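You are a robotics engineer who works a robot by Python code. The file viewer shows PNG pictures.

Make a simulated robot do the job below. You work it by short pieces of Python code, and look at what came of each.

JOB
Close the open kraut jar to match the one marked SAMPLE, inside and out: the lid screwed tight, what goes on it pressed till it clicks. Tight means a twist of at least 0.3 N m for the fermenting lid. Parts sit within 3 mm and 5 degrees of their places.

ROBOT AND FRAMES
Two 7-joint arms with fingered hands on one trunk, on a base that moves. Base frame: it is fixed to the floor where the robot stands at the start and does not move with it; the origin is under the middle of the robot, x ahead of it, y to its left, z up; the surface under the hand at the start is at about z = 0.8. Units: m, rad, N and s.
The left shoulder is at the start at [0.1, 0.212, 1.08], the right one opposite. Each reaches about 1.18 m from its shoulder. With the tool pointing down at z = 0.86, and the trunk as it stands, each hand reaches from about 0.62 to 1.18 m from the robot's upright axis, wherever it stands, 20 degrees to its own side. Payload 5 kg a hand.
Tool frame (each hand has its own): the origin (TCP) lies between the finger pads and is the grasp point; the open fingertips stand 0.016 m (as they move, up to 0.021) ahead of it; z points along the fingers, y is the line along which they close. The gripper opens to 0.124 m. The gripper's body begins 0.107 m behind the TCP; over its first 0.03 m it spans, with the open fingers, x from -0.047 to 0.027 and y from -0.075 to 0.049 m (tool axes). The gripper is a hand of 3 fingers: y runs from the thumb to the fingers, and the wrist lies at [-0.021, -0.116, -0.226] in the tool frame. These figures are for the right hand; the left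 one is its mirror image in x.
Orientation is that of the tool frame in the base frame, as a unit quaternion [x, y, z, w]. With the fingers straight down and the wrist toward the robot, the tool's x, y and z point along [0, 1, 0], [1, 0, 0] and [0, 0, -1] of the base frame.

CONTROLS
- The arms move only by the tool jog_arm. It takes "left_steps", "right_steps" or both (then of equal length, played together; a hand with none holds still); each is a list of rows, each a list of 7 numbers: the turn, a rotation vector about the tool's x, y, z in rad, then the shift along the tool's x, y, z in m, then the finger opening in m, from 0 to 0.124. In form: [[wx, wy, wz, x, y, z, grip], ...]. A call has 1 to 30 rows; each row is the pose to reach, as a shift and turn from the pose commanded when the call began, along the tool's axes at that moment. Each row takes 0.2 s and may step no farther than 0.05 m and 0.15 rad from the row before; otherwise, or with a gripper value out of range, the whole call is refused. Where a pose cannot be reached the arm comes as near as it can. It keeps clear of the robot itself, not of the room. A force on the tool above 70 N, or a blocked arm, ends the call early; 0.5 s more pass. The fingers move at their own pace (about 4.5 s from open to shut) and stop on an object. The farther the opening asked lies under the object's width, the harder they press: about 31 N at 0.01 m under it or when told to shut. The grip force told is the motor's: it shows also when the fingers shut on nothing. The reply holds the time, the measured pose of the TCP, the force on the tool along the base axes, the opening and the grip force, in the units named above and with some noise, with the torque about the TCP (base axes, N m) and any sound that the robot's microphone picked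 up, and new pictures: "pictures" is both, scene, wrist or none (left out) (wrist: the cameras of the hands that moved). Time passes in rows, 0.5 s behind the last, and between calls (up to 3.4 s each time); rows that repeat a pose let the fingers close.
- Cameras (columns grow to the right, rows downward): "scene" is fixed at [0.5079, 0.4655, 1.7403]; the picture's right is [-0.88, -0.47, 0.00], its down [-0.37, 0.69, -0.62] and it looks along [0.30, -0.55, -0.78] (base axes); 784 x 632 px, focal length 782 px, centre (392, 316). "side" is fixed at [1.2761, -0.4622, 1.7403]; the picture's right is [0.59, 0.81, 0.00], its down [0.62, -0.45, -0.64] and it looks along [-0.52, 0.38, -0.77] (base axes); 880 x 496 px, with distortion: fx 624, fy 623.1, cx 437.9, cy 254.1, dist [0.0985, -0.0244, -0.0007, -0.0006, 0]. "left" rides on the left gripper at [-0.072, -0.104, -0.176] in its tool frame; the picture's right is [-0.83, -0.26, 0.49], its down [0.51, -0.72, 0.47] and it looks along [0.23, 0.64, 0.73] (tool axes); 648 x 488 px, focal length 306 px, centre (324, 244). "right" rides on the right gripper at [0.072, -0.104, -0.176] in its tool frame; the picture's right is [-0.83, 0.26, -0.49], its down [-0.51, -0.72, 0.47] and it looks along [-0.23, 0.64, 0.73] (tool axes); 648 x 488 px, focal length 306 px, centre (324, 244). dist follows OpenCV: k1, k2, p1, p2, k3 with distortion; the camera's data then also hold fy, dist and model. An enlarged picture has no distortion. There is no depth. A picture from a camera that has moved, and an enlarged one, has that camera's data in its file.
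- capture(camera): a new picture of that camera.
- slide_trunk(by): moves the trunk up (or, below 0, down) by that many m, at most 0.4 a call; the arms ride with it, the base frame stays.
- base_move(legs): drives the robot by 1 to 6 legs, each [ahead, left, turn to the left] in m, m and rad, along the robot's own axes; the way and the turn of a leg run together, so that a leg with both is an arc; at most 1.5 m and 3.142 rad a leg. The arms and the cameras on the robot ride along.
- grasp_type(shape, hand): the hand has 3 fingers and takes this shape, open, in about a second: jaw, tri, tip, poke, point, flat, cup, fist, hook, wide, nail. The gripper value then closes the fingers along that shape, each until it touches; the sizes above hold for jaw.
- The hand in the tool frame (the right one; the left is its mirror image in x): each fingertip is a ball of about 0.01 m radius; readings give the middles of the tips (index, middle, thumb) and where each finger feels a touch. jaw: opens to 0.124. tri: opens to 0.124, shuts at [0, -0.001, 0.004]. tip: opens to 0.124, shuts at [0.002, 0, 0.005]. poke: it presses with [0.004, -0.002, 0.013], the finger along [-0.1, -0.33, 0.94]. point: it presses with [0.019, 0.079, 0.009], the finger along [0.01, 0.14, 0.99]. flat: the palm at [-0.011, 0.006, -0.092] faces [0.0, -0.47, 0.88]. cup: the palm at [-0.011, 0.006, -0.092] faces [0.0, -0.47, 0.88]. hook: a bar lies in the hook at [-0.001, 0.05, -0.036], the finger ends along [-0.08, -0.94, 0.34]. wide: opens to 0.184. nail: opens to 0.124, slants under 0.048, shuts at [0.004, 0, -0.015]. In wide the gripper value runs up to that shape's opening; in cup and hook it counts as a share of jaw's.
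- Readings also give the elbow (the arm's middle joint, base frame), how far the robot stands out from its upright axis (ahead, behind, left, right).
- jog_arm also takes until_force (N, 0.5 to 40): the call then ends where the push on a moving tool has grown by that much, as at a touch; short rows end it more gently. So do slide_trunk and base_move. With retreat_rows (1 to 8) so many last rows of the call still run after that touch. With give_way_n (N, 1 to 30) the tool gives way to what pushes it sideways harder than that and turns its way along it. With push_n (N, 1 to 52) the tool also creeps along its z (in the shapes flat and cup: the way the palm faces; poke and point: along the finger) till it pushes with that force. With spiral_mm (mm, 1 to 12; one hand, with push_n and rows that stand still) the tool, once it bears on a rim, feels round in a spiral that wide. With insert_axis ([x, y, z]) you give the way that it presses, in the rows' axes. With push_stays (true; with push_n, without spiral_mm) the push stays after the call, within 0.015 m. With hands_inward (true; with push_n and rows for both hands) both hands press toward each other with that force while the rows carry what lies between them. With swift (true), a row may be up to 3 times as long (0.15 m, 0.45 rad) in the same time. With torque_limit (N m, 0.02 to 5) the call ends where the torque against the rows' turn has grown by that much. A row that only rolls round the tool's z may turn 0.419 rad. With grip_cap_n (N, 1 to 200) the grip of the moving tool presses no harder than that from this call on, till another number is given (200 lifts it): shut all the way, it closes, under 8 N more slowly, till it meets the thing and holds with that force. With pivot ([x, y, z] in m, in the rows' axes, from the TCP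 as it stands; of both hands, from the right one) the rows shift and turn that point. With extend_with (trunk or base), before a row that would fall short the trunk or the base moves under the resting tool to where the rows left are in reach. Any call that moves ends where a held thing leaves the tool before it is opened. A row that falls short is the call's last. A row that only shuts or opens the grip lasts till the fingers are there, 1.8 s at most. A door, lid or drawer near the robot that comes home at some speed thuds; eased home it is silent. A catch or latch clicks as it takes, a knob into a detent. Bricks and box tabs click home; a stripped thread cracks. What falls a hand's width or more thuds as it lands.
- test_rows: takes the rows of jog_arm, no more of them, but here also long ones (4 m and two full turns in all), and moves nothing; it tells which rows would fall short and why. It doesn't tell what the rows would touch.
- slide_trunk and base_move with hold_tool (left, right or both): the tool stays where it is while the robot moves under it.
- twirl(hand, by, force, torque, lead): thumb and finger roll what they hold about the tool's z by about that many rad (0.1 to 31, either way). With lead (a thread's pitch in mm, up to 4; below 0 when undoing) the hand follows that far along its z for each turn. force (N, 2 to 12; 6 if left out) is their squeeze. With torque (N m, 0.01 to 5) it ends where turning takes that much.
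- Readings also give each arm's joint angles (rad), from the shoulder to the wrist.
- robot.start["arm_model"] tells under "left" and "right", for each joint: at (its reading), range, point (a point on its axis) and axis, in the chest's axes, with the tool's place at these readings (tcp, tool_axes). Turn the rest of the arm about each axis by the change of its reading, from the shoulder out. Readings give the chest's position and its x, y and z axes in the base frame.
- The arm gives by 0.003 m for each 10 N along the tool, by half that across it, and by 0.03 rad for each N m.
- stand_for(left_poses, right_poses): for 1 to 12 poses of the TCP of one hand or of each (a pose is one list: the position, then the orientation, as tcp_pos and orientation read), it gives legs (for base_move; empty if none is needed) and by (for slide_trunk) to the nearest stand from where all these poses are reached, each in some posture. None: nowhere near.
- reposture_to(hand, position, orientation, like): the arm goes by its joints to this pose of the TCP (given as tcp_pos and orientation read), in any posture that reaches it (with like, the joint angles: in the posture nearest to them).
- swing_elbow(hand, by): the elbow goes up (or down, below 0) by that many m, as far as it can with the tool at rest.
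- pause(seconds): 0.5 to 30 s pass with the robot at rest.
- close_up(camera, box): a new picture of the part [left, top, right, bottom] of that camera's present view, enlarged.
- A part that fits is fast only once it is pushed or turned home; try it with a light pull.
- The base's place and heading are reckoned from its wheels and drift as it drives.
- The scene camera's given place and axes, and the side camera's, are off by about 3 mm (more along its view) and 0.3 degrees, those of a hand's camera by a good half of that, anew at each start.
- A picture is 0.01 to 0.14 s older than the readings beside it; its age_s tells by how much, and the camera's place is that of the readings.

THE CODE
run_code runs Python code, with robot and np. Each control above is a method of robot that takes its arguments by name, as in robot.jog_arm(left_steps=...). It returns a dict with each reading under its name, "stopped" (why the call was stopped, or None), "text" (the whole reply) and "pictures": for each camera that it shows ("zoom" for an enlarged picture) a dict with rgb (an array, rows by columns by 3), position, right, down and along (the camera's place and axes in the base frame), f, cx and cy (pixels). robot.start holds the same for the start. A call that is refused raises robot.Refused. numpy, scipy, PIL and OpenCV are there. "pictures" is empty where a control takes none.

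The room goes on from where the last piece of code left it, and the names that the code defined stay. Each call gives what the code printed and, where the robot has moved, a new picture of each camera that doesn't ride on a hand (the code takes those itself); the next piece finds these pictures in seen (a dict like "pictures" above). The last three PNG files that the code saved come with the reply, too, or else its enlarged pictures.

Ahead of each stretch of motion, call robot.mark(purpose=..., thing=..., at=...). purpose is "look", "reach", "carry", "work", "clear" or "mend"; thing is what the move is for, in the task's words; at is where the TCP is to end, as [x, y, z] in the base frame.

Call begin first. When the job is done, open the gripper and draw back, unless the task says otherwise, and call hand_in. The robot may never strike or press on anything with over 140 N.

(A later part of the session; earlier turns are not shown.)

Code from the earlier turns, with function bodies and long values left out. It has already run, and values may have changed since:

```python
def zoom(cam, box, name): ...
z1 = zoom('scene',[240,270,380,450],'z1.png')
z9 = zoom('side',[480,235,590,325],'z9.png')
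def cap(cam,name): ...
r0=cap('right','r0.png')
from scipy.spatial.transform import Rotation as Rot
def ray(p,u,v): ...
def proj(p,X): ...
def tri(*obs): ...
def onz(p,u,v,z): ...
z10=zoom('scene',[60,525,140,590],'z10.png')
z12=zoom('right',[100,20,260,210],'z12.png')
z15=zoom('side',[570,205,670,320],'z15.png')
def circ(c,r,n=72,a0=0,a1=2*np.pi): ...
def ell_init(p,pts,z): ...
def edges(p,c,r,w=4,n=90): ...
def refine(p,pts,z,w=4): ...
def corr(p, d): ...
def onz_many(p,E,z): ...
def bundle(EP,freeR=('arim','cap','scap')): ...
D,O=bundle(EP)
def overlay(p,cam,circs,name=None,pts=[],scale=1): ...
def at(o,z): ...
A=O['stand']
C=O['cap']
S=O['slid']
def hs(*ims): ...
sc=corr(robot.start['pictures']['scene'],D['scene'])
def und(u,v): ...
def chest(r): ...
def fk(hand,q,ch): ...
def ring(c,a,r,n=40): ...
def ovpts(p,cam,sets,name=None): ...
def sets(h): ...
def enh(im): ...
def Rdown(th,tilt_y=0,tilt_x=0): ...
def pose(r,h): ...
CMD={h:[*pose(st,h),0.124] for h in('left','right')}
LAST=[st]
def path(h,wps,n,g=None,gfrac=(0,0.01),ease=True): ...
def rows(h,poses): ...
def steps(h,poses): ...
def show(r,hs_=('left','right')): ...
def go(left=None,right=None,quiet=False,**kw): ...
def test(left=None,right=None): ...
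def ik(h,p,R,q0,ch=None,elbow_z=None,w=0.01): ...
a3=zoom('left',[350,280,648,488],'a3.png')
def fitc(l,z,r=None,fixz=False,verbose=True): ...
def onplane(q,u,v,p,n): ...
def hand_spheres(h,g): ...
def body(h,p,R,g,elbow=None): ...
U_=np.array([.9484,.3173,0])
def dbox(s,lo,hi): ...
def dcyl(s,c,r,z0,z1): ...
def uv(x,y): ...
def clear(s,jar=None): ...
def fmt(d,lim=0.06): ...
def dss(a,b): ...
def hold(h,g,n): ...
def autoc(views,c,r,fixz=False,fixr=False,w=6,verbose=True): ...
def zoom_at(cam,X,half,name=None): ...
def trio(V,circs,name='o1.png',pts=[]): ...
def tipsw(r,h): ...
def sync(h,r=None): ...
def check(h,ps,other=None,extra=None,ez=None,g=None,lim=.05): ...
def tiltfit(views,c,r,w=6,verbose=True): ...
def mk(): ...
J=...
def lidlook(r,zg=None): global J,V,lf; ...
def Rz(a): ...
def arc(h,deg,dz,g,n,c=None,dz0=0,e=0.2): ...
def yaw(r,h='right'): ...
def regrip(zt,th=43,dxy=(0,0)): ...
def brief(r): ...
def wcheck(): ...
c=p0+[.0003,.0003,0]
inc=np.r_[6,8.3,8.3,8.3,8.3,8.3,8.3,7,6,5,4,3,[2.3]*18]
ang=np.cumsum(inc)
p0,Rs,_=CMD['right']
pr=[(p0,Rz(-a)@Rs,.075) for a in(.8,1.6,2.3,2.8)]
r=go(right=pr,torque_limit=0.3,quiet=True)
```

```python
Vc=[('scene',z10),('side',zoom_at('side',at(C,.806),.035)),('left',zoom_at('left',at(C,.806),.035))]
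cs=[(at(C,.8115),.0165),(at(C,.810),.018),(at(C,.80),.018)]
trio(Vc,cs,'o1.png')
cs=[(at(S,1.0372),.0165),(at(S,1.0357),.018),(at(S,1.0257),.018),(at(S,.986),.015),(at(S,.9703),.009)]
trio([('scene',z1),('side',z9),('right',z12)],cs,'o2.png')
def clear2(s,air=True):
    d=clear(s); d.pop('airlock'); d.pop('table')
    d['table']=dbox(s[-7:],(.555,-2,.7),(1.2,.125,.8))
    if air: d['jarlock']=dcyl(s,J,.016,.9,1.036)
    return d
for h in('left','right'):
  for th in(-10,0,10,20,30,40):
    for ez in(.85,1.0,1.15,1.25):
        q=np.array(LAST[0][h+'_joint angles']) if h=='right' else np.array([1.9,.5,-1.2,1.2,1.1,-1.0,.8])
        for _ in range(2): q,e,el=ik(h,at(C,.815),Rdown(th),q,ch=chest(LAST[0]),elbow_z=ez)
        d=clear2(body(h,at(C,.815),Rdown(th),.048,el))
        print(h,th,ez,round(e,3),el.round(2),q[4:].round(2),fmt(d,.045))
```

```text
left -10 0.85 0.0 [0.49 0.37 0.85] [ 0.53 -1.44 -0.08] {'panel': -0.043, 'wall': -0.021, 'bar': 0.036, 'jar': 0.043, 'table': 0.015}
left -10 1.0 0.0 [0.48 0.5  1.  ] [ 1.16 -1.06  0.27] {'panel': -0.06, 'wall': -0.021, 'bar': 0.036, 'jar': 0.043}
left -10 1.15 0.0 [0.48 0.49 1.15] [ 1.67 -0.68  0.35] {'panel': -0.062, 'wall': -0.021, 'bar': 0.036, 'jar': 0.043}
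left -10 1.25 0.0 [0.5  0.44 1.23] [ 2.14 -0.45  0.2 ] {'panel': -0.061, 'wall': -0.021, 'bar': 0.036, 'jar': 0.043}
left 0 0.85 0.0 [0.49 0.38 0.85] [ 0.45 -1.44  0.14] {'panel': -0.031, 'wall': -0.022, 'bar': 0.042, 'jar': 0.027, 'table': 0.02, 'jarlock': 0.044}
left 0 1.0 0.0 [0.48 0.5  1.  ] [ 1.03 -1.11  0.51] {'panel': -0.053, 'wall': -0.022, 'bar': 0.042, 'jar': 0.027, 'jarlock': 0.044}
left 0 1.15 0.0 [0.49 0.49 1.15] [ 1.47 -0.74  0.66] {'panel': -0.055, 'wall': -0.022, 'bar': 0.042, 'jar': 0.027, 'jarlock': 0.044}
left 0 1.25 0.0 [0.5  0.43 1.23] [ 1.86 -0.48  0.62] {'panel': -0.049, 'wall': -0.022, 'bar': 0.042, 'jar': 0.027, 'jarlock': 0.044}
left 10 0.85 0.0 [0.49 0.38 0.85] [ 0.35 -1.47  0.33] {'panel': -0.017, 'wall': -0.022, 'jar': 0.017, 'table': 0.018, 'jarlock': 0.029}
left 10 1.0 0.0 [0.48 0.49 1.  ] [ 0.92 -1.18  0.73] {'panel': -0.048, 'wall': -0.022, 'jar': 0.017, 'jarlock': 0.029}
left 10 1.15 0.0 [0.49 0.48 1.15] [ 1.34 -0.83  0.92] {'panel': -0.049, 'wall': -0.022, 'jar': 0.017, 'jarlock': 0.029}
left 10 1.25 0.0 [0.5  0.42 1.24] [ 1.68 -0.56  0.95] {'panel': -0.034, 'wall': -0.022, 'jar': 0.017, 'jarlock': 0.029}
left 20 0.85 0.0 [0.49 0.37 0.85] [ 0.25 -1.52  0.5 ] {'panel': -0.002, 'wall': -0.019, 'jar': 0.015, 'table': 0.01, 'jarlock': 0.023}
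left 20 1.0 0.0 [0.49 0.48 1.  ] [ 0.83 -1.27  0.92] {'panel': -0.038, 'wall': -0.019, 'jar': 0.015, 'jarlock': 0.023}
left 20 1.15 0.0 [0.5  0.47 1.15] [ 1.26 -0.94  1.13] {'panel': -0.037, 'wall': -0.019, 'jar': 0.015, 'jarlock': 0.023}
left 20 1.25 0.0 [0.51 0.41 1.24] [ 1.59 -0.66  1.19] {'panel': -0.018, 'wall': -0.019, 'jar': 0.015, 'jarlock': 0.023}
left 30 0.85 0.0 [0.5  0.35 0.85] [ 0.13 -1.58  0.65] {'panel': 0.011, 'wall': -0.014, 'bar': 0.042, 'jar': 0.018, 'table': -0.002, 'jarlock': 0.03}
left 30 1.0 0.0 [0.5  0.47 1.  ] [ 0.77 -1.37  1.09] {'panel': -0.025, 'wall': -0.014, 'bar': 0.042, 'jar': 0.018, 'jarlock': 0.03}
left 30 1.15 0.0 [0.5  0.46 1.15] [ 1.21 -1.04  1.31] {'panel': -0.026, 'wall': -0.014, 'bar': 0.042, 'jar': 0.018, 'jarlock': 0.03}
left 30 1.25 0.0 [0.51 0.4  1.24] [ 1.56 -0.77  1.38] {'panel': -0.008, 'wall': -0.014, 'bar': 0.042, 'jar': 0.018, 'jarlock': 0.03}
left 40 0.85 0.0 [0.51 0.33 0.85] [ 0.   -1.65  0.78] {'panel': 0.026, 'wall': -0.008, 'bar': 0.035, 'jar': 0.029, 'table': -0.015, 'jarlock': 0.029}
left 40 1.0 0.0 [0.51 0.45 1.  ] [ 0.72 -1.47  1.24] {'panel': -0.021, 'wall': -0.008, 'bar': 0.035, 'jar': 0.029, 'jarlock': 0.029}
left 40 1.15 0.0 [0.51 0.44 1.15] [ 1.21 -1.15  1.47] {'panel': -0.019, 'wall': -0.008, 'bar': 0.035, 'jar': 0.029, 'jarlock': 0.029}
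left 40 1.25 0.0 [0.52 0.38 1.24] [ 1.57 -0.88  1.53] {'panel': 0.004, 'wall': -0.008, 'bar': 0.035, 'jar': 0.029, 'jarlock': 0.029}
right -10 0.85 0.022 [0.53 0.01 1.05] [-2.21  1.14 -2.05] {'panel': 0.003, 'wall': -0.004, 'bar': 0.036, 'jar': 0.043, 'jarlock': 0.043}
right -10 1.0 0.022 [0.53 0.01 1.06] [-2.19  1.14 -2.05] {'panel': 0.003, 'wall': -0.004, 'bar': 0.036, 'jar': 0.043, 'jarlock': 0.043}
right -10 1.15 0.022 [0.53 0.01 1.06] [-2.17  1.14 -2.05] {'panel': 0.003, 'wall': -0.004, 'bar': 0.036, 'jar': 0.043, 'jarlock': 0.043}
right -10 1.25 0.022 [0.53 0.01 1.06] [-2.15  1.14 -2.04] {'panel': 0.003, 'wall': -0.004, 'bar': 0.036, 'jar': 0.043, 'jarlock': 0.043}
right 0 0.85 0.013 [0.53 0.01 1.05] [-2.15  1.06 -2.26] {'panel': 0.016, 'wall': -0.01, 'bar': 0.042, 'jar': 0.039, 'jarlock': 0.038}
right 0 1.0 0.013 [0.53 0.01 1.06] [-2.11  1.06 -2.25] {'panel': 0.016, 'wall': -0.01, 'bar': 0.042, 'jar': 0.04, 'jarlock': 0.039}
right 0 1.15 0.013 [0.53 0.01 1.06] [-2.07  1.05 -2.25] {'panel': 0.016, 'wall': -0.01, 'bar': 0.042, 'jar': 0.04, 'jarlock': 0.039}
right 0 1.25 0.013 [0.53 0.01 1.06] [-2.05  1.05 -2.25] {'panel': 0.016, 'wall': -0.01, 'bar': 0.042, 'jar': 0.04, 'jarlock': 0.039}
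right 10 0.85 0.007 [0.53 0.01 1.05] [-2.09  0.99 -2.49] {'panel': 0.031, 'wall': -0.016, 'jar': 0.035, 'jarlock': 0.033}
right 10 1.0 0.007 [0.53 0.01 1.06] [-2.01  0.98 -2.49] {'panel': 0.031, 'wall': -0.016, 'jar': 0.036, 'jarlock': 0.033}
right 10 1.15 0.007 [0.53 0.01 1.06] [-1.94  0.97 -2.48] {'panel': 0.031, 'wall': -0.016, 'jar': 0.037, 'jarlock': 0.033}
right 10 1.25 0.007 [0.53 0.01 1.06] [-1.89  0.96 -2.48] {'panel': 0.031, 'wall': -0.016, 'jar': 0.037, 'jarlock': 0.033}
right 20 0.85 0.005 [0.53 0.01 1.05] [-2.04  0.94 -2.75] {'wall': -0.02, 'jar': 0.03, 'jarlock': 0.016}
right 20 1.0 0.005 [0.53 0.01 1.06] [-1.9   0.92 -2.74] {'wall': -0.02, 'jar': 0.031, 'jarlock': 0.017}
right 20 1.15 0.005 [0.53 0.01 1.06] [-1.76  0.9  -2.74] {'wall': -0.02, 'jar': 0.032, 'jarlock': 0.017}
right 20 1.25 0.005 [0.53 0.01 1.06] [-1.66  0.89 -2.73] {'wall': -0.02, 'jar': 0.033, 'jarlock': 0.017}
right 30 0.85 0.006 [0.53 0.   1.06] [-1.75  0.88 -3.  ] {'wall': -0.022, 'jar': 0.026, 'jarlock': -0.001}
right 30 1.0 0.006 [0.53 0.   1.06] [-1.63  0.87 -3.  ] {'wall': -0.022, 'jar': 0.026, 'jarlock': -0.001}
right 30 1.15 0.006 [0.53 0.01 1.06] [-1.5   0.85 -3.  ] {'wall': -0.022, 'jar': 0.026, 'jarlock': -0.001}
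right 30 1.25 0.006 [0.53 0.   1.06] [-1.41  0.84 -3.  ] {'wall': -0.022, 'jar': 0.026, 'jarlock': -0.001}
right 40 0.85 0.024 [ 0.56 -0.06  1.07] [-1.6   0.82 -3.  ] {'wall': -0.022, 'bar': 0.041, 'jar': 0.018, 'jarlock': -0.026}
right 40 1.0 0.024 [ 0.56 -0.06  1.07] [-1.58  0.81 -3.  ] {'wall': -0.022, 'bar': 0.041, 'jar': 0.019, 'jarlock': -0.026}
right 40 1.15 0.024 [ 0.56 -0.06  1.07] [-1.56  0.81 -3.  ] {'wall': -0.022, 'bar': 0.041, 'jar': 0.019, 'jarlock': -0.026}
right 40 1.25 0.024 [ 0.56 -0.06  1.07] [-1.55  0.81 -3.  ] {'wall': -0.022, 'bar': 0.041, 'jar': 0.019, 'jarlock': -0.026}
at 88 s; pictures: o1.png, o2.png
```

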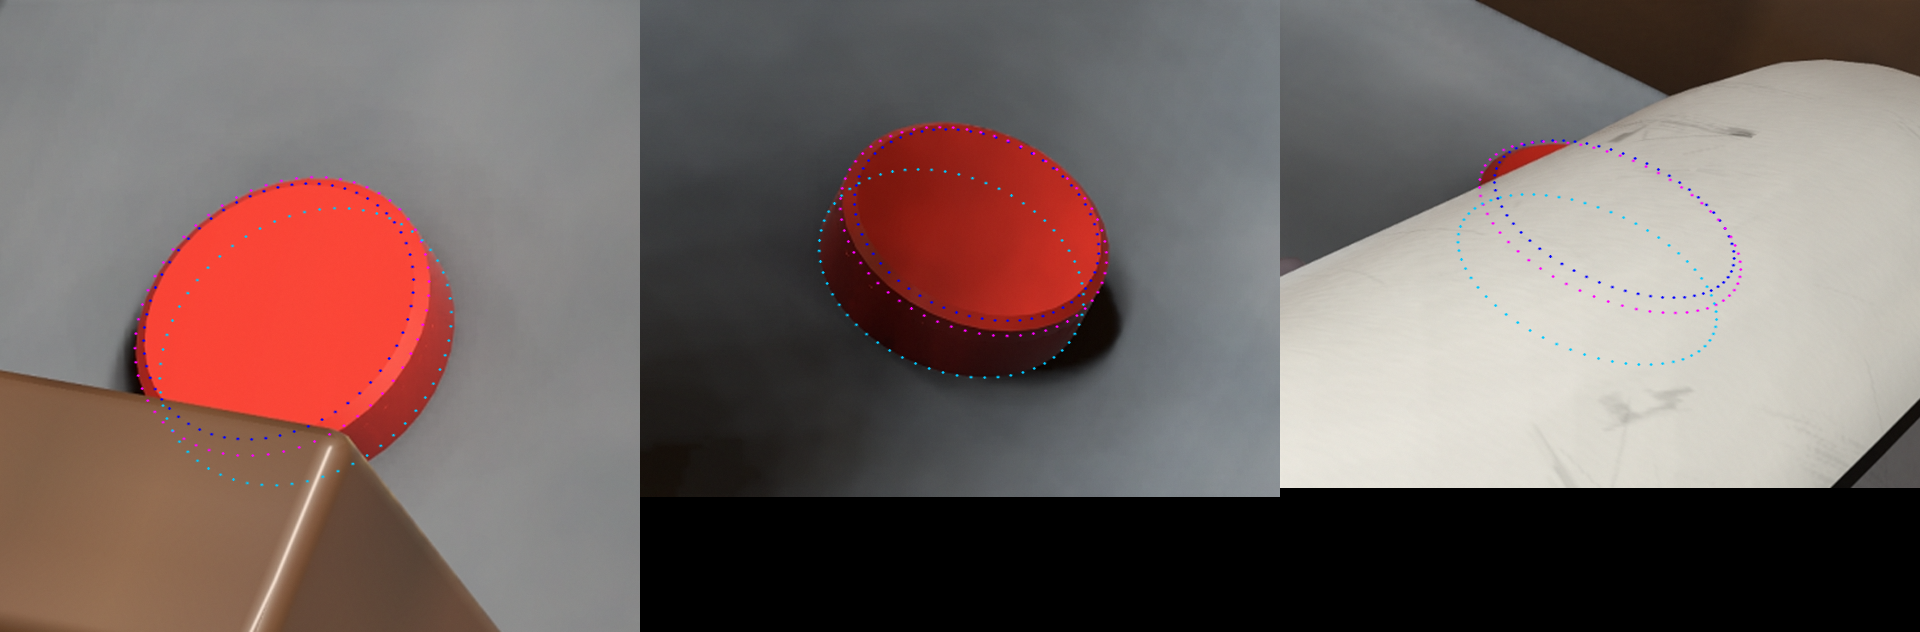

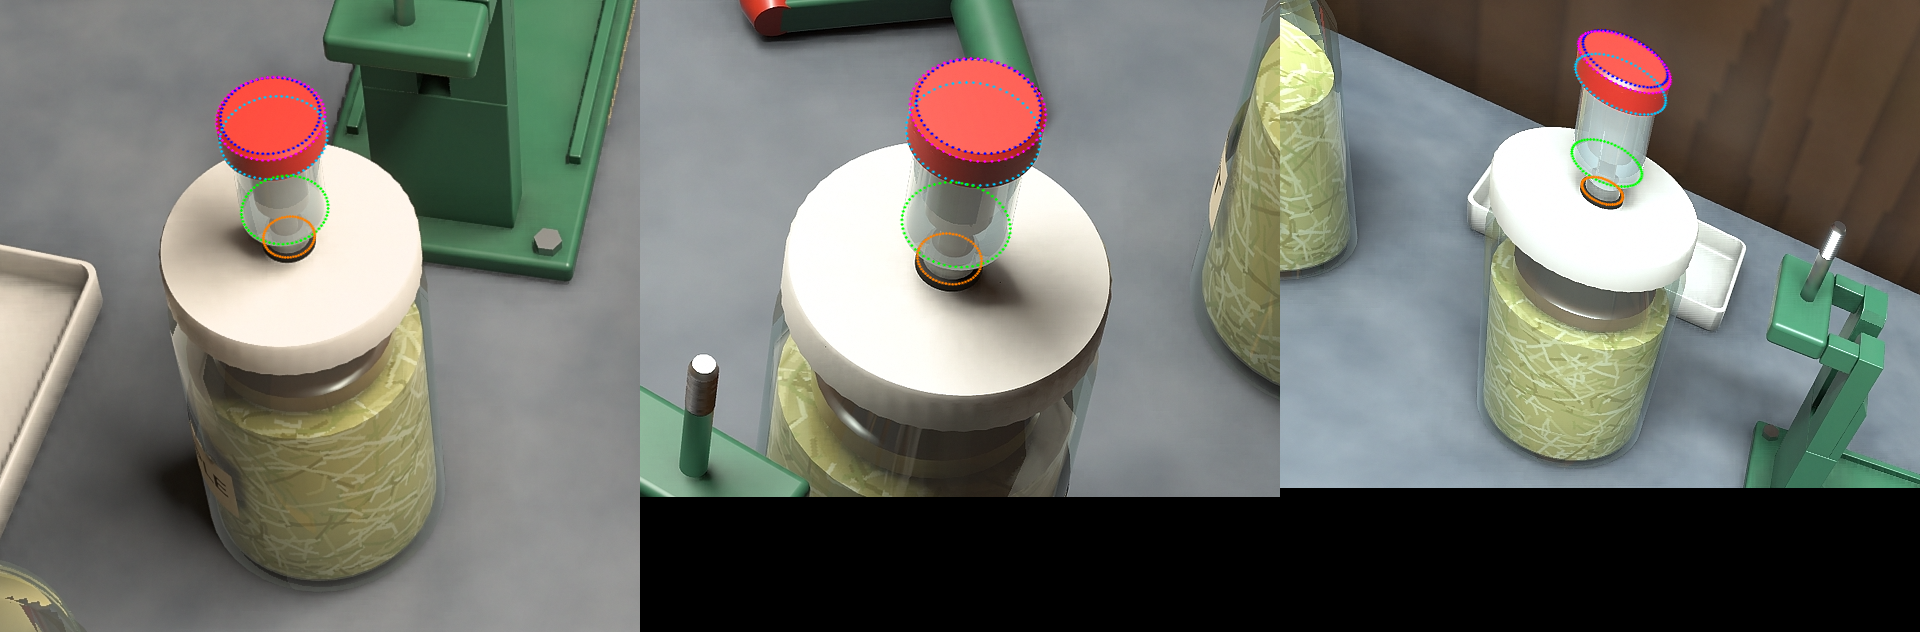

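```python
X,e=tri((sc,166,223),(corr(r0,D['right']),321,108),(corr(a3,D['left']),524,246)); print('window corner',X,e,uv(*X[:2]))
b1=zoom('side',[620,0,880,400],'b1.png'); b2=cap('left','b2.png'); b3=zoom('scene',[0,430,200,632],'b3.png')
```

```text
window corner [ 1.2473 -0.1477  0.8627] [0.002, 0.0032, 0.0039] (np.float64(1.1360818478686747), np.float64(-0.5358311258246897))
at 88 s; pictures: b1.png, b2.png, b3.png
```

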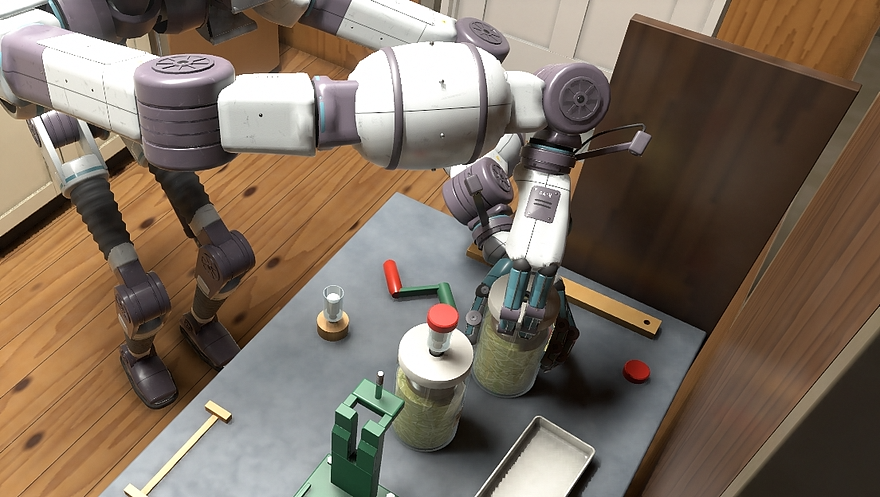

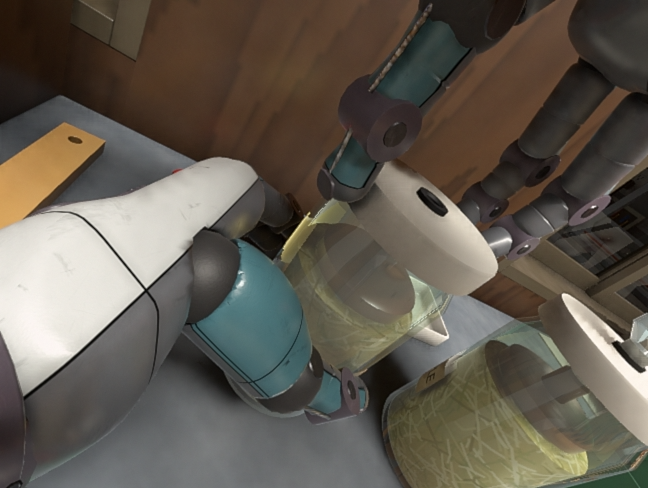

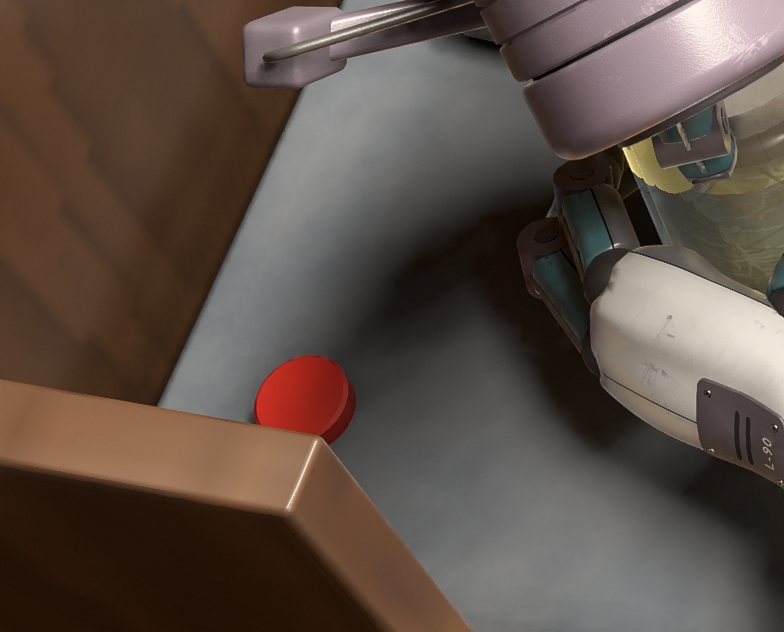

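```python
qb=corr(b1,D['side'])
print('wall foot',[np.round(uv(*onz(qb,u,v,0)[:2]),3) for u,v in[(642,494),(745,305),(840,130)]])
print('panel top',[np.round(uv(*onz(qb,u,v,1.2305)[:2]),3) for u,v in[(631,19),(857,92)]], 'counter corner',np.round(uv(*onz(qb,706,333,.8)[:2]),3))
X,e=tri((qb,631,19),(corr(b3,D['scene']),319,436)); print('panel corner',X,e,np.round(uv(*X[:2]),3))
X=onplane(corr(b2,D['left']),136,61,U_*1.136,U_); print('left window corner',X,np.round(uv(*X[:2]),3))
def clear(s,jar=None):
    jar=J if jar is None else jar
    return dict(table=dbox(s,(.555,-2,.7),(1.108,.12,.8)),panel=dbox(s,(.85,.122,.7),(1.12,.15,1.235)),wall=dbox(s,(1.134,-2,0),(1.3,.5,2)),
      bar=dbox(s,(.725,.045,.8),(1.05,.08,.816)),tray=dbox(s,(.964,-.362,.8),(1.055,-.185,.822)),
      sample=min(dcyl(s,S,.047,.8,.968),dcyl(s,S,.0185,.9,1.037)),jar=dcyl(s,jar,.047,.8,.968),
      post=min(dcyl(s,np.array([.897,-.0975]),.04,.8,1.02),dcyl(s,np.array([.986,-.364]),.04,.8,1.02)),airlock=dcyl(s,A,.016,.8,.884),crank=dcyl(s,np.array([.7,.165]),.075,.8,.82))
def quat(R): return Rot.from_matrix(R).as_quat().tolist()
for th in(0,8,15):
    print(th,robot.stand_for(right_poses=[at(C,.813).tolist()+quat(Rdown(th))])['text'])
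for th in(25,35,45,55):
    for ez in(.88,.91,.94,1.28,1.4):
        q=np.array([1.9,.5,-1.2,1.2,1.1,-1.0,.8])
        for _ in range(3): q,e,el=ik('left',at(C,.815),Rdown(th),q,ch=chest(LAST[0]),elbow_z=ez)
        print(th,ez,round(e,3),el.round(2),q.round(2),fmt(clear2(body('left',at(C,.815),Rdown(th),.048,el)),.045))
```

```text
wall foot [array([1.184, 0.345]), array([1.208, 1.104]), array([1.24 , 2.146])]
panel top [array([0.854, 0.122]), array([1.115, 0.118])] counter corner [1.11  0.118]
panel corner [0.7702 0.3873 1.2298] [0.0001, 0.0001] [0.853 0.123]
left window corner [1.0542 0.4297 0.859 ] [1.136 0.073]
0 legs: [[0.15, 0.15, 0.0]]
by: 0.0
8 legs: [[0.15, 0.15, 0.0]]
by: 0.0
15 legs: [[0.15, 0.15, 0.0]]
by: 0.0
25 0.88 0.0 [0.49 0.4  0.88] [ 1.66  0.45 -0.57  1.23  0.35 -1.52  0.7 ] {'panel': -0.008, 'wall': 0.01, 'jar': 0.016, 'jarlock': 0.025}
25 0.91 0.0 [0.49 0.43 0.91] [ 1.73  0.53 -0.75  1.23  0.49 -1.47  0.8 ] {'panel': -0.017, 'wall': 0.01, 'jar': 0.016, 'jarlock': 0.025}
25 0.94 0.0 [0.49 0.45 0.94] [ 1.81  0.59 -0.91  1.23  0.6  -1.42  0.88] {'panel': -0.024, 'wall': 0.01, 'jar': 0.016, 'jarlock': 0.025}
25 1.28 0.0 [0.51 0.4  1.24] [ 2.64  0.45 -2.57  1.23  1.57 -0.71  1.29] {'panel': -0.013, 'wall': 0.01, 'jar': 0.016, 'jarlock': 0.025}
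25 1.4 0.0 [0.51 0.4  1.24] [ 2.64  0.45 -2.57  1.23  1.57 -0.71  1.29] {'panel': -0.013, 'wall': 0.01, 'jar': 0.016, 'jarlock': 0.025}
35 0.88 0.0 [0.5  0.39 0.88] [ 1.67  0.41 -0.56  1.21  0.25 -1.59  0.85] {'panel': 0.002, 'wall': 0.016, 'bar': 0.039, 'jar': 0.023, 'table': 0.039, 'jarlock': 0.037}
35 0.91 0.0 [0.5  0.42 0.91] [ 1.74  0.49 -0.75  1.21  0.4  -1.56  0.95] {'panel': -0.008, 'wall': 0.016, 'bar': 0.039, 'jar': 0.023, 'jarlock': 0.037}
35 0.94 0.0 [0.5  0.44 0.94] [ 1.82  0.55 -0.92  1.21  0.53 -1.52  1.03] {'panel': -0.015, 'wall': 0.016, 'bar': 0.039, 'jar': 0.023, 'jarlock': 0.037}
35 1.28 0.0 [0.52 0.39 1.24] [ 2.63  0.42 -2.57  1.21  1.56 -0.82  1.46] {'panel': -0.002, 'wall': 0.016, 'bar': 0.039, 'jar': 0.023, 'jarlock': 0.037}
35 1.4 0.0 [0.52 0.39 1.24] [ 2.63  0.42 -2.57  1.21  1.56 -0.82  1.46] {'panel': -0.002, 'wall': 0.016, 'bar': 0.039, 'jar': 0.023, 'jarlock': 0.037}
45 0.88 0.0 [0.51 0.36 0.88] [ 1.68  0.36 -0.54  1.17  0.14 -1.67  0.97] {'panel': 0.016, 'wall': 0.023, 'bar': 0.032, 'jar': 0.031, 'table': 0.024, 'jarlock': 0.021}
45 0.91 0.0 [0.51 0.4  0.91] [ 1.75  0.45 -0.73  1.17  0.31 -1.65  1.08] {'panel': 0.003, 'wall': 0.023, 'bar': 0.032, 'jar': 0.031, 'jarlock': 0.021}
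45 0.94 0.0 [0.51 0.42 0.94] [ 1.82  0.51 -0.91  1.17  0.45 -1.61  1.17] {'panel': -0.006, 'wall': 0.023, 'bar': 0.032, 'jar': 0.031, 'jarlock': 0.021}
45 1.28 0.0 [0.53 0.37 1.23] [ 2.62  0.38 -2.57  1.17  1.58 -0.93  1.59] {'panel': 0.011, 'wall': 0.023, 'bar': 0.032, 'jar': 0.031, 'jarlock': 0.021}
45 1.4 0.0 [0.53 0.37 1.23] [ 2.62  0.38 -2.57  1.17  1.58 -0.93  1.59] {'panel': 0.011, 'wall': 0.023, 'bar': 0.032, 'jar': 0.031, 'jarlock': 0.021}
55 0.88 0.0 [0.52 0.33 0.88] [ 1.69  0.3  -0.49  1.11  0.01 -1.74  1.07] {'panel': 0.034, 'wall': 0.025, 'bar': 0.024, 'jar': 0.025, 'table': 0.01, 'jarlock': 0.01}
55 0.91 0.0 [0.52 0.37 0.91] [ 1.76  0.39 -0.7   1.11  0.22 -1.73  1.19] {'panel': 0.018, 'wall': 0.025, 'bar': 0.024, 'jar': 0.025, 'jarlock': 0.01}
55 0.94 0.0 [0.52 0.4  0.94] [ 1.83  0.46 -0.89  1.11  0.38 -1.7   1.29] {'panel': 0.008, 'wall': 0.025, 'bar': 0.024, 'jar': 0.025, 'jarlock': 0.01}
55 1.28 0.0 [0.54 0.35 1.23] [ 2.6   0.34 -2.57  1.11  1.63 -1.04  1.7 ] {'panel': 0.025, 'wall': 0.025, 'bar': 0.024, 'jar': 0.025, 'jarlock': 0.01}
55 1.4 0.0 [0.54 0.35 1.23] [ 2.6   0.34 -2.57  1.11  1.63 -1.04  1.71] {'panel': 0.025, 'wall': 0.025, 'bar': 0.024, 'jar': 0.025, 'jarlock': 0.01}
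at 88 s; pictures: scene, side
```

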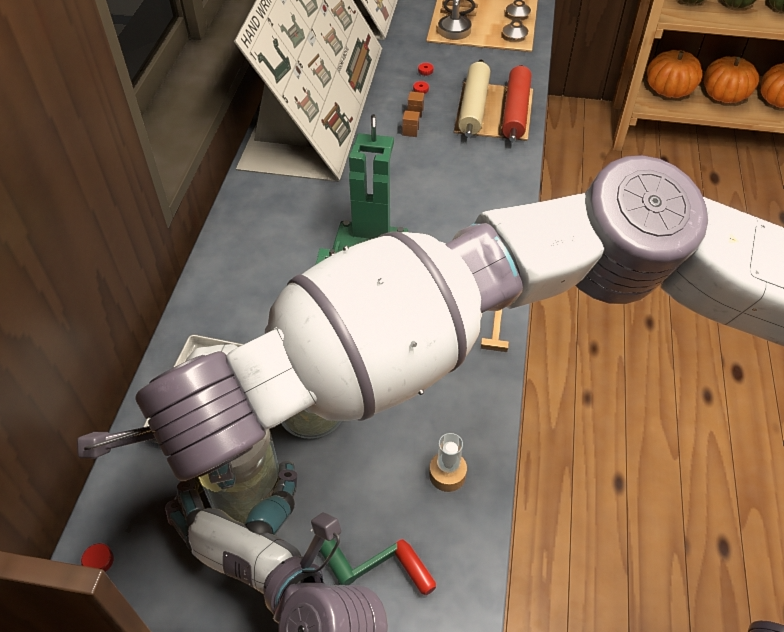

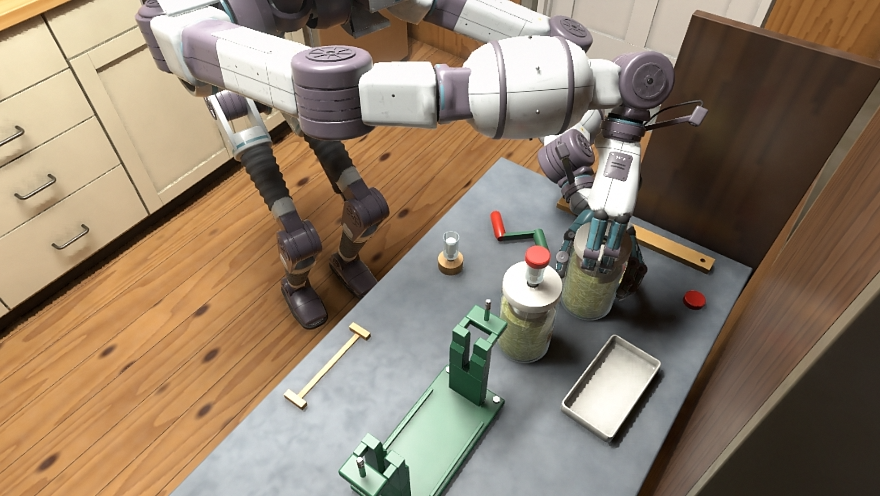

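```python
def clear(s,jar=None):
    jar=J if jar is None else jar
    return dict(table=dbox(s,(.555,-2,.7),(1.108,.12,.8)),panel=dbox(s,(.852,.119,.7),(1.12,.15,1.232)),wall=min(dbox(s,(1.145,-2,0),(1.3,.5,2)),dbox(s,(1.134,.07,.855),(1.3,.5,2))),
      bar=dbox(s,(.725,.048,.8),(1.05,.08,.816)),tray=dbox(s,(.964,-.362,.8),(1.055,-.185,.822)),
      sample=min(dcyl(s,S,.047,.8,.968),dcyl(s,S,.0185,.9,1.037)),jar=dcyl(s,jar,.047,.8,.968),
      post=min(dcyl(s,np.array([.897,-.0975]),.04,.8,1.02),dcyl(s,np.array([.986,-.364]),.04,.8,1.02)),airlock=dcyl(s,A,.016,.8,.884),crank=dcyl(s,np.array([.7,.165]),.075,.8,.82))
q15=corr(z15,D['side']); print('bar end',[np.round(uv(*onz(q15,u,v,z)[:2]),3) for u,v,z in[(809,299,.8),(816,277,.815),(839,233,.815)]], 'cap',np.round(uv(*C[:2]),3))
sync('left')
pL,RL,_=CMD['left']
def simulate(h,ps,q=None):
    q=np.array(LAST[0][h+'_joint angles']) if q is None else q; out=[]
    for p,R,g in ps:
        q,e,el=ik(h,p,R,q,ch=chest(LAST[0])); out.append((q,e,el,body(h,p,R,g,el)))
    return out
for th in(60,70,80):
    CMD['left'][2]=.112
    wp=[(pL-.06*RL[:,2]+[0,0,.01],RL),(np.array([.865,.262,.96]),Rdown((33+th)/2,-38)),(np.array([.95,.305,.96]),Rdown(th-5,-10)),(at(C,.89),Rdown(th)),(at(C,.85),Rdown(th))]
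    pl=path('left',wp,26,g=.052,gfrac=(.3,.9))
    o=simulate('left',pl+[(at(C,.815),Rdown(th),.048)])
    print(th,steps('left',pl))
    for i in list(range(2,26,3))+[26]: print('  ',i,o[i][0].round(2),o[i][2].round(2),fmt(clear(o[i][3]),.05))
```

```text
bar end [array([1.048, 0.057]), array([1.047, 0.057]), array([1.046, 0.087])] cap [ 1.05 -0.02]
60 (np.float64(0.0242), 0.104)
   2 [ 1.51  0.99 -0.96  1.94  0.43 -0.66  2.16] [0.33 0.6  0.91] {'jar': 0.007}
   5 [ 1.53  1.07 -0.96  1.98  0.51 -0.66  2.14] [0.31 0.62 0.94] {'jar': 0.024}
   8 [ 1.69  1.07 -1.    2.    0.66 -0.96  2.02] [0.33 0.62 0.97] {'jar': 0.024}
   11 [ 1.86  0.99 -1.04  1.95  0.74 -1.34  1.91] [0.38 0.6  1.  ] {'panel': 0.048, 'jar': 0.026}
   14 [ 2.01  0.85 -1.12  1.71  0.79 -1.6   1.72] [0.44 0.55 1.03] {'panel': 0.048, 'jar': 0.032}
   17 [ 2.12  0.66 -1.21  1.37  0.77 -1.73  1.55] [0.5  0.48 1.06] {'panel': 0.002}
   20 [ 2.12  0.54 -1.28  1.11  0.74 -1.71  1.49] [0.53 0.43 1.05] {'panel': -0.005, 'wall': 0.038}
   23 [ 2.09  0.52 -1.3   1.08  0.72 -1.69  1.5 ] [0.53 0.42 1.04] {'panel': -0.001, 'wall': 0.037, 'bar': 0.048}
   26 [ 2.03  0.52 -1.31  1.08  0.71 -1.64  1.53] [0.53 0.42 1.01] {'table': -0.001, 'panel': -0.001, 'wall': 0.037, 'bar': 0.022, 'jar': 0.024}
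70 (np.float64(0.0251), 0.109)
   2 [ 1.51  1.   -0.96  1.94  0.44 -0.66  2.16] [0.33 0.6  0.91] {'jar': 0.008}
   5 [ 1.54  1.07 -0.96  1.98  0.51 -0.68  2.14] [0.31 0.62 0.94] {'jar': 0.025}
   8 [ 1.69  1.06 -0.99  2.01  0.63 -1.01  2.06] [0.34 0.61 0.97] {'jar': 0.022}
   11 [ 1.85  0.97 -1.03  1.96  0.69 -1.41  1.99] [0.38 0.59 1.  ] {'panel': 0.049, 'jar': 0.021}
   14 [ 2.    0.82 -1.11  1.71  0.75 -1.7   1.84] [0.45 0.54 1.02] {'panel': 0.043, 'jar': 0.027}
   17 [ 2.12  0.63 -1.2   1.34  0.74 -1.83  1.68] [0.51 0.46 1.06] {'panel': 0.005}
   20 [ 2.12  0.49 -1.26  1.05  0.71 -1.8   1.6 ] [0.54 0.4  1.05] {'panel': 0.006, 'wall': 0.043}
   23 [ 2.09  0.46 -1.28  1.    0.7  -1.78  1.61] [0.54 0.39 1.04] {'panel': 0.01, 'wall': 0.041, 'bar': 0.046}
   26 [ 2.03  0.46 -1.29  0.99  0.68 -1.73  1.64] [0.54 0.39 1.01] {'table': -0.001, 'panel': 0.011, 'wall': 0.042, 'bar': 0.015, 'jar': 0.024}
80 (np.float64(0.0261), 0.115)
   2 [ 1.51  1.   -0.96  1.94  0.44 -0.66  2.16] [0.33 0.6  0.91] {'jar': 0.008}
   5 [ 1.54  1.07 -0.96  1.98  0.51 -0.7   2.14] [0.32 0.62 0.94] {'jar': 0.025}
   8 [ 1.68  1.05 -0.98  2.02  0.6  -1.06  2.1 ] [0.34 0.61 0.97] {'jar': 0.02}
   11 [ 1.85  0.94 -1.03  1.97  0.64 -1.49  2.06] [0.39 0.58 0.99] {'jar': 0.016}
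   14 [ 1.99  0.79 -1.1   1.71  0.71 -1.79  1.95] [0.46 0.53 1.02] {'panel': 0.04, 'jar': 0.022}
   17 [ 2.11  0.59 -1.18  1.31  0.7  -1.94  1.82] [0.52 0.45 1.05] {'panel': 0.011}
   20 [ 2.12  0.43 -1.24  0.96  0.68 -1.88  1.72] [0.55 0.38 1.05] {'panel': 0.018}
   23 [ 2.09  0.4  -1.26  0.89  0.67 -1.85  1.71] [0.55 0.37 1.04] {'panel': 0.024, 'wall': 0.046, 'bar': 0.046}
   26 [ 2.04  0.4  -1.27  0.89  0.66 -1.8   1.75] [0.55 0.37 1.01] {'table': -0.001, 'panel': 0.025, 'wall': 0.047, 'bar': 0.009, 'jar': 0.026}
at 88 s; pictures: none, as the robot has not moved
```

```python
th=80
def cand(w2,w3,w4):
    wp=[(pL-.06*RL[:,2]+[0,0,.012],RL),(np.array(w2[:3]),Rdown(*w2[3:])),(np.array(w3[:3]),Rdown(*w3[3:])),(np.array(w4[:3]),Rdown(*w4[3:])),(at(C,.85),Rdown(th))]
    pl=path('left',wp,26,g=.054,gfrac=(.3,.85))
    o=simulate('left',pl)
    print(steps('left',pl),'q6',min(x[0][5] for x in o).round(2),'err',max(x[1] for x in o).round(4))
    cl=[clear(x[3]) for x in o]
    for k in('panel','jar','wall','sample'): print('   ',k,[int(1000*min(c[k],.099)) for c in cl])
    return pl,o
cand([.862,.25,.975,52,-42],[.945,.27,.99,72,-16],[.998,.305,.92,79,-3]);
cand([.862,.255,.975,52,-45],[.95,.275,.98,72,-22,-6],[.998,.306,.915,79,-5,-3]);
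pl,oL=cand([.858,.255,.98,52,-45],[.95,.275,.985,70,-16,-8],[.998,.306,.915,79,-3,-4]);
```

```text
(np.float64(0.0303), 0.116) q6 -1.92 err 0.0
    panel [85, 82, 78, 72, 66, 64, 62, 60, 60, 57, 55, 56, 59, 63, 55, 38, 29, 22, 19, 20, 21, 21, 22, 22, 23, 24]
    jar [5, 6, 8, 12, 18, 24, 24, 22, 20, 18, 16, 14, 9, 7, 10, 19, 32, 51, 69, 82, 86, 79, 69, 61, 54, 47]
    wall [99, 99, 99, 99, 99, 99, 99, 99, 99, 99, 99, 99, 99, 99, 99, 99, 99, 85, 66, 55, 51, 49, 48, 47, 46, 46]
    sample [76, 86, 96, 99, 99, 99, 99, 99, 99, 99, 99, 99, 99, 99, 99, 99, 99, 99, 99, 99, 99, 99, 99, 99, 99, 99]
(np.float64(0.0264), 0.113) q6 -1.9 err 0.0
    panel [85, 82, 79, 73, 67, 64, 61, 58, 56, 51, 48, 49, 54, 58, 64, 49, 38, 29, 24, 24, 25, 24, 23, 24, 24, 24]
    jar [5, 6, 7, 11, 17, 24, 24, 23, 21, 20, 19, 15, 7, 2, 7, 20, 35, 51, 66, 77, 79, 72, 65, 58, 52, 45]
    wall [99, 99, 99, 99, 99, 99, 99, 99, 99, 99, 99, 99, 99, 99, 99, 99, 99, 85, 69, 59, 54, 51, 49, 48, 46, 46]
    sample [76, 85, 95, 99, 99, 99, 99, 99, 99, 99, 99, 99, 99, 99, 99, 99, 99, 99, 99, 99, 99, 99, 99, 99, 99, 99]
(np.float64(0.0299), 0.116) q6 -1.93 err 0.0
    panel [85, 82, 78, 72, 66, 64, 60, 57, 55, 49, 47, 49, 53, 59, 65, 49, 43, 35, 29, 29, 30, 28, 26, 25, 25, 24]
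    jar [5, 6, 7, 11, 18, 24, 24, 23, 22, 22, 23, 19, 11, 6, 7, 17, 31, 47, 64, 76, 80, 71, 64, 57, 51, 46]
    wall [99, 99, 99, 99, 99, 99, 99, 99, 99, 99, 99, 99, 99, 99, 99, 99, 99, 89, 71, 58, 53, 51, 49, 47, 46, 46]
    sample [76, 85, 96, 99, 99, 99, 99, 99, 99, 99, 99, 99, 99, 99, 99, 99, 99, 99, 99, 99, 99, 99, 99, 99, 99, 99]
at 88 s; pictures: none, as the robot has not moved
```

```python
sync('right'); pR,RR,_=CMD['right']; Ra=Rdown(30)
CMD['right'][2]=.102
pa=at(A,.912)-.0015*Ra[:,1]
pr=[(pR,RR,.102)]+path('right',[(pR+[0,0,.045],Rdown(-53)),(np.array([.80,.135,1.06]),Rdown(-20)),(np.array([.695,.04,1.02]),Rdown(18)),(pa+[0,0,.04],Ra),(pa,Ra)],22,g=.05,gfrac=(.25,.85))
sl=body('left',*pose(LAST[0],'left'),.09,np.array(LAST[0]['left_elbow']))
print(steps('right',pr)); o=simulate('right',pr); cl=[clear(x[3]) for x in o]
print('other',[int(1000*dss(x[3],sl)) for x in o]); print('q6',[x[0][5].round(2) for x in o][::3],o[-1][2])
for k in('jar','sample','airlock'): print(k,[int(1000*min(c[k],.099)) for c in cl])
test(right=pr)
```

```text
(np.float64(0.0311), 0.129)
other [26, 37, 48, 61, 71, 80, 82, 70, 59, 53, 55, 68, 90, 109, 114, 120, 128, 136, 141, 143, 145, 146, 146]
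q6 [np.float64(1.84), np.float64(1.85), np.float64(1.79), np.float64(1.7), np.float64(1.55), np.float64(1.37), np.float64(1.23), np.float64(1.18)] [ 0.4796 -0.5014  1.1366]
jar [1, 3, 11, 23, 33, 41, 51, 60, 69, 76, 77, 79, 86, 99, 99, 99, 99, 99, 99, 99, 99, 99, 99]
sample [28, 33, 41, 48, 55, 60, 61, 62, 64, 68, 71, 73, 75, 81, 89, 95, 95, 94, 93, 90, 87, 87, 87]
airlock [99, 99, 99, 99, 99, 99, 99, 99, 99, 99, 99, 99, 99, 99, 99, 99, 99, 87, 66, 50, 38, 28, 19]
every row is in reach
right fingertips at the last pose, as now bent (base frame): [[0.709, 0.045, 0.906], [0.722, 0.024, 0.906], [0.625, -0.016, 0.908]]
at 88 s; pictures: scene, side
```

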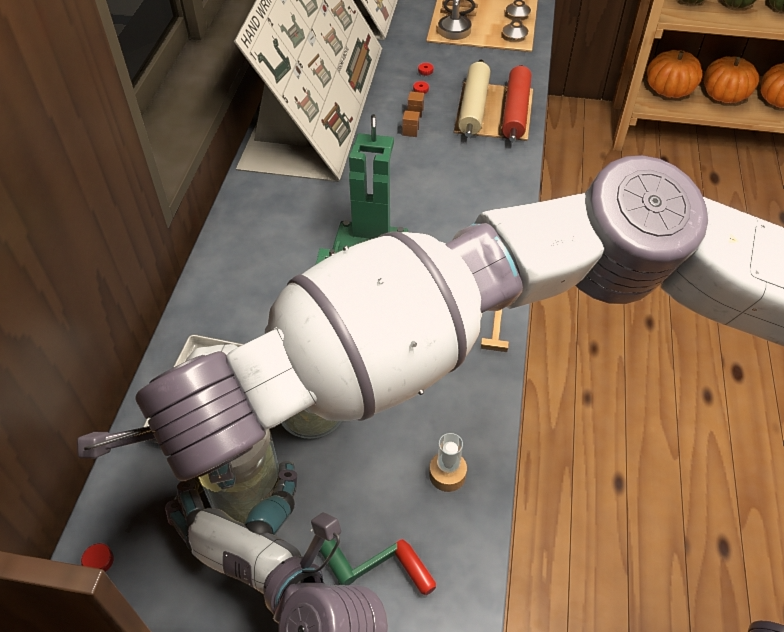

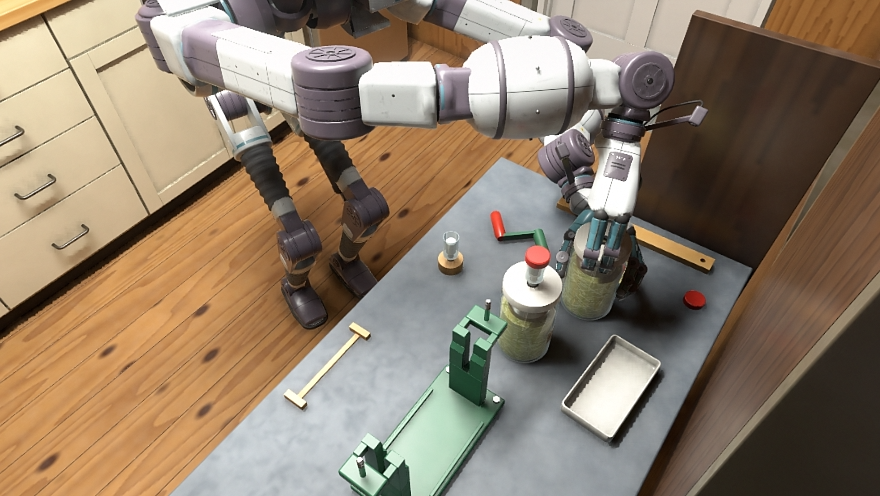

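```python
robot.mark(purpose='clear',thing='fermenting lid',at=pR.tolist())
r=go(right=pr[:1],quiet=True); brief(r)
robot.mark(purpose='reach',thing='airlock that goes on the lid',at=[float(pa[0]),float(pa[1]),0.864])
r=go(right=pr[1:],pictures='wrist'); show(r,['left'])
lidlook(r,.9676); wcheck()
Va=[(c,zoom_at(c,at(A,.87),.06)) for c in('scene','side','right')]
An=autoc(Va[:2],at(A,.8718),.0095,w=8); autoc(Va[2:],at(A,.8718),.0095,w=8,fixz=True)
trio(Va,[(at(A,.8833),.015),(at(A,.8218),.024)],'o2.png',pts=tipsw(r,'right'))
```

```text
t 89.5 None yaw -58.1 []
   right [0.8849, 0.1593, 0.9668] F [0.1, 0.2, -0.8] T [-0.01, 0.04, 0.01] w 0.1016 0.1 elbow [0.5578, -0.1282, 1.1899]
   left [0.8865, 0.1574, 0.8656] F [0.3, 0.9, -6.1] T [0.01, 0.05, -0.12] w 0.0866 24.2 elbow [0.3478, 0.5752, 0.897]
t 94.3 stopped: None
   right_tcp_pos [0.669, 0.0098, 0.9114]
   right_orientation [0.51, 0.86, 0.001, -0.001]
   right_wrist_force [0.3, 0.0, 0.3]
   right_torque [-0.01, 0.01, 0.03]
   right_gripper_width 0.0503
   right_grasp_force 0.1
   right_shape tri
   right_fingertips [[0.0122, 0.0347, 0.005], [-0.0128, 0.0353, 0.005], [-0.0002, -0.0345, 0.0031]]
   right_joint angles [2.342, 0.714, -1.602, 2.147, -1.997, 1.194, -2.103]
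   right_elbow [0.4801, -0.4951, 1.1349]
   right joints allow a turn about the tool's z of [5.585, -0.524]
   robot x, y, heading [0.0008, -0.0019, -0.0]
   chest position [0.0843, 0.0003, 1.0957]
t 94.3 stopped: None
   left_tcp_pos [0.8869, 0.1571, 0.8658]
   left_orientation [0.406, 0.735, -0.26, 0.477]
   left_wrist_force [0.6, -0.1, -5.8]
   left_torque [0.07, -0.09, -0.06]
   left_gripper_width 0.0875
   left_grasp_force 26.4
   left_shape jaw
   left_fingertips [[-0.0071, 0.0515, 0.0049], [0.0162, 0.0535, 0.0056], [0.0, -0.0553, 0.0038]]
   left_touch [[-0.0062, 0.0446, 0.0043], [0.0173, 0.0453, 0.0043], [-0.0005, -0.0471, 0.0007]]
   left_joint angles [1.492, 0.922, -0.967, 1.895, 0.363, -0.677, 2.176]
   left_elbow [0.3508, 0.575, 0.8965]
   robot x, y, heading [0.0008, -0.0019, -0.0]
   chest position [0.0843, 0.0003, 1.0957]
scene [0.8863 0.1582 0.9676] 0.0451 80
side [0.8861 0.1585 0.9676] 0.0452 86
centre [0.8862 0.1583 0.9678] lean deg [ 0.1 -0. ] rms 8e-05
scene [0.8862 0.1582 0.9077] 0.0435 37
side [0.8862 0.1584 0.9077] 0.0435 49
joint [0.8862 0.1583 0.9077 0.0435] rms 0.00011
joint [0.8842 0.1576 0.9196 0.034 ] rms 0.00017
weight offset [-0.002  -0.0007] 0.0021580848226656307
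joint [0.8861 0.157  0.9082 0.0435] rms 0.00013
joint [0.8841 0.1561 0.9201 0.034 ] rms 0.00014
left cam [-0.0019 -0.0008]
scene [0.6737 0.0066 0.8718] 0.0094 69
side [0.6736 0.0066 0.8718] 0.0095 78
joint [0.6736 0.0066 0.8718 0.0095] rms 8e-05
right [0.6733 0.0073 0.8718] 0.0095 77
joint [0.6733 0.0073 0.8718 0.0095] rms 6e-05
at 94 s; pictures: scene, side, o1.png, o2.png
```

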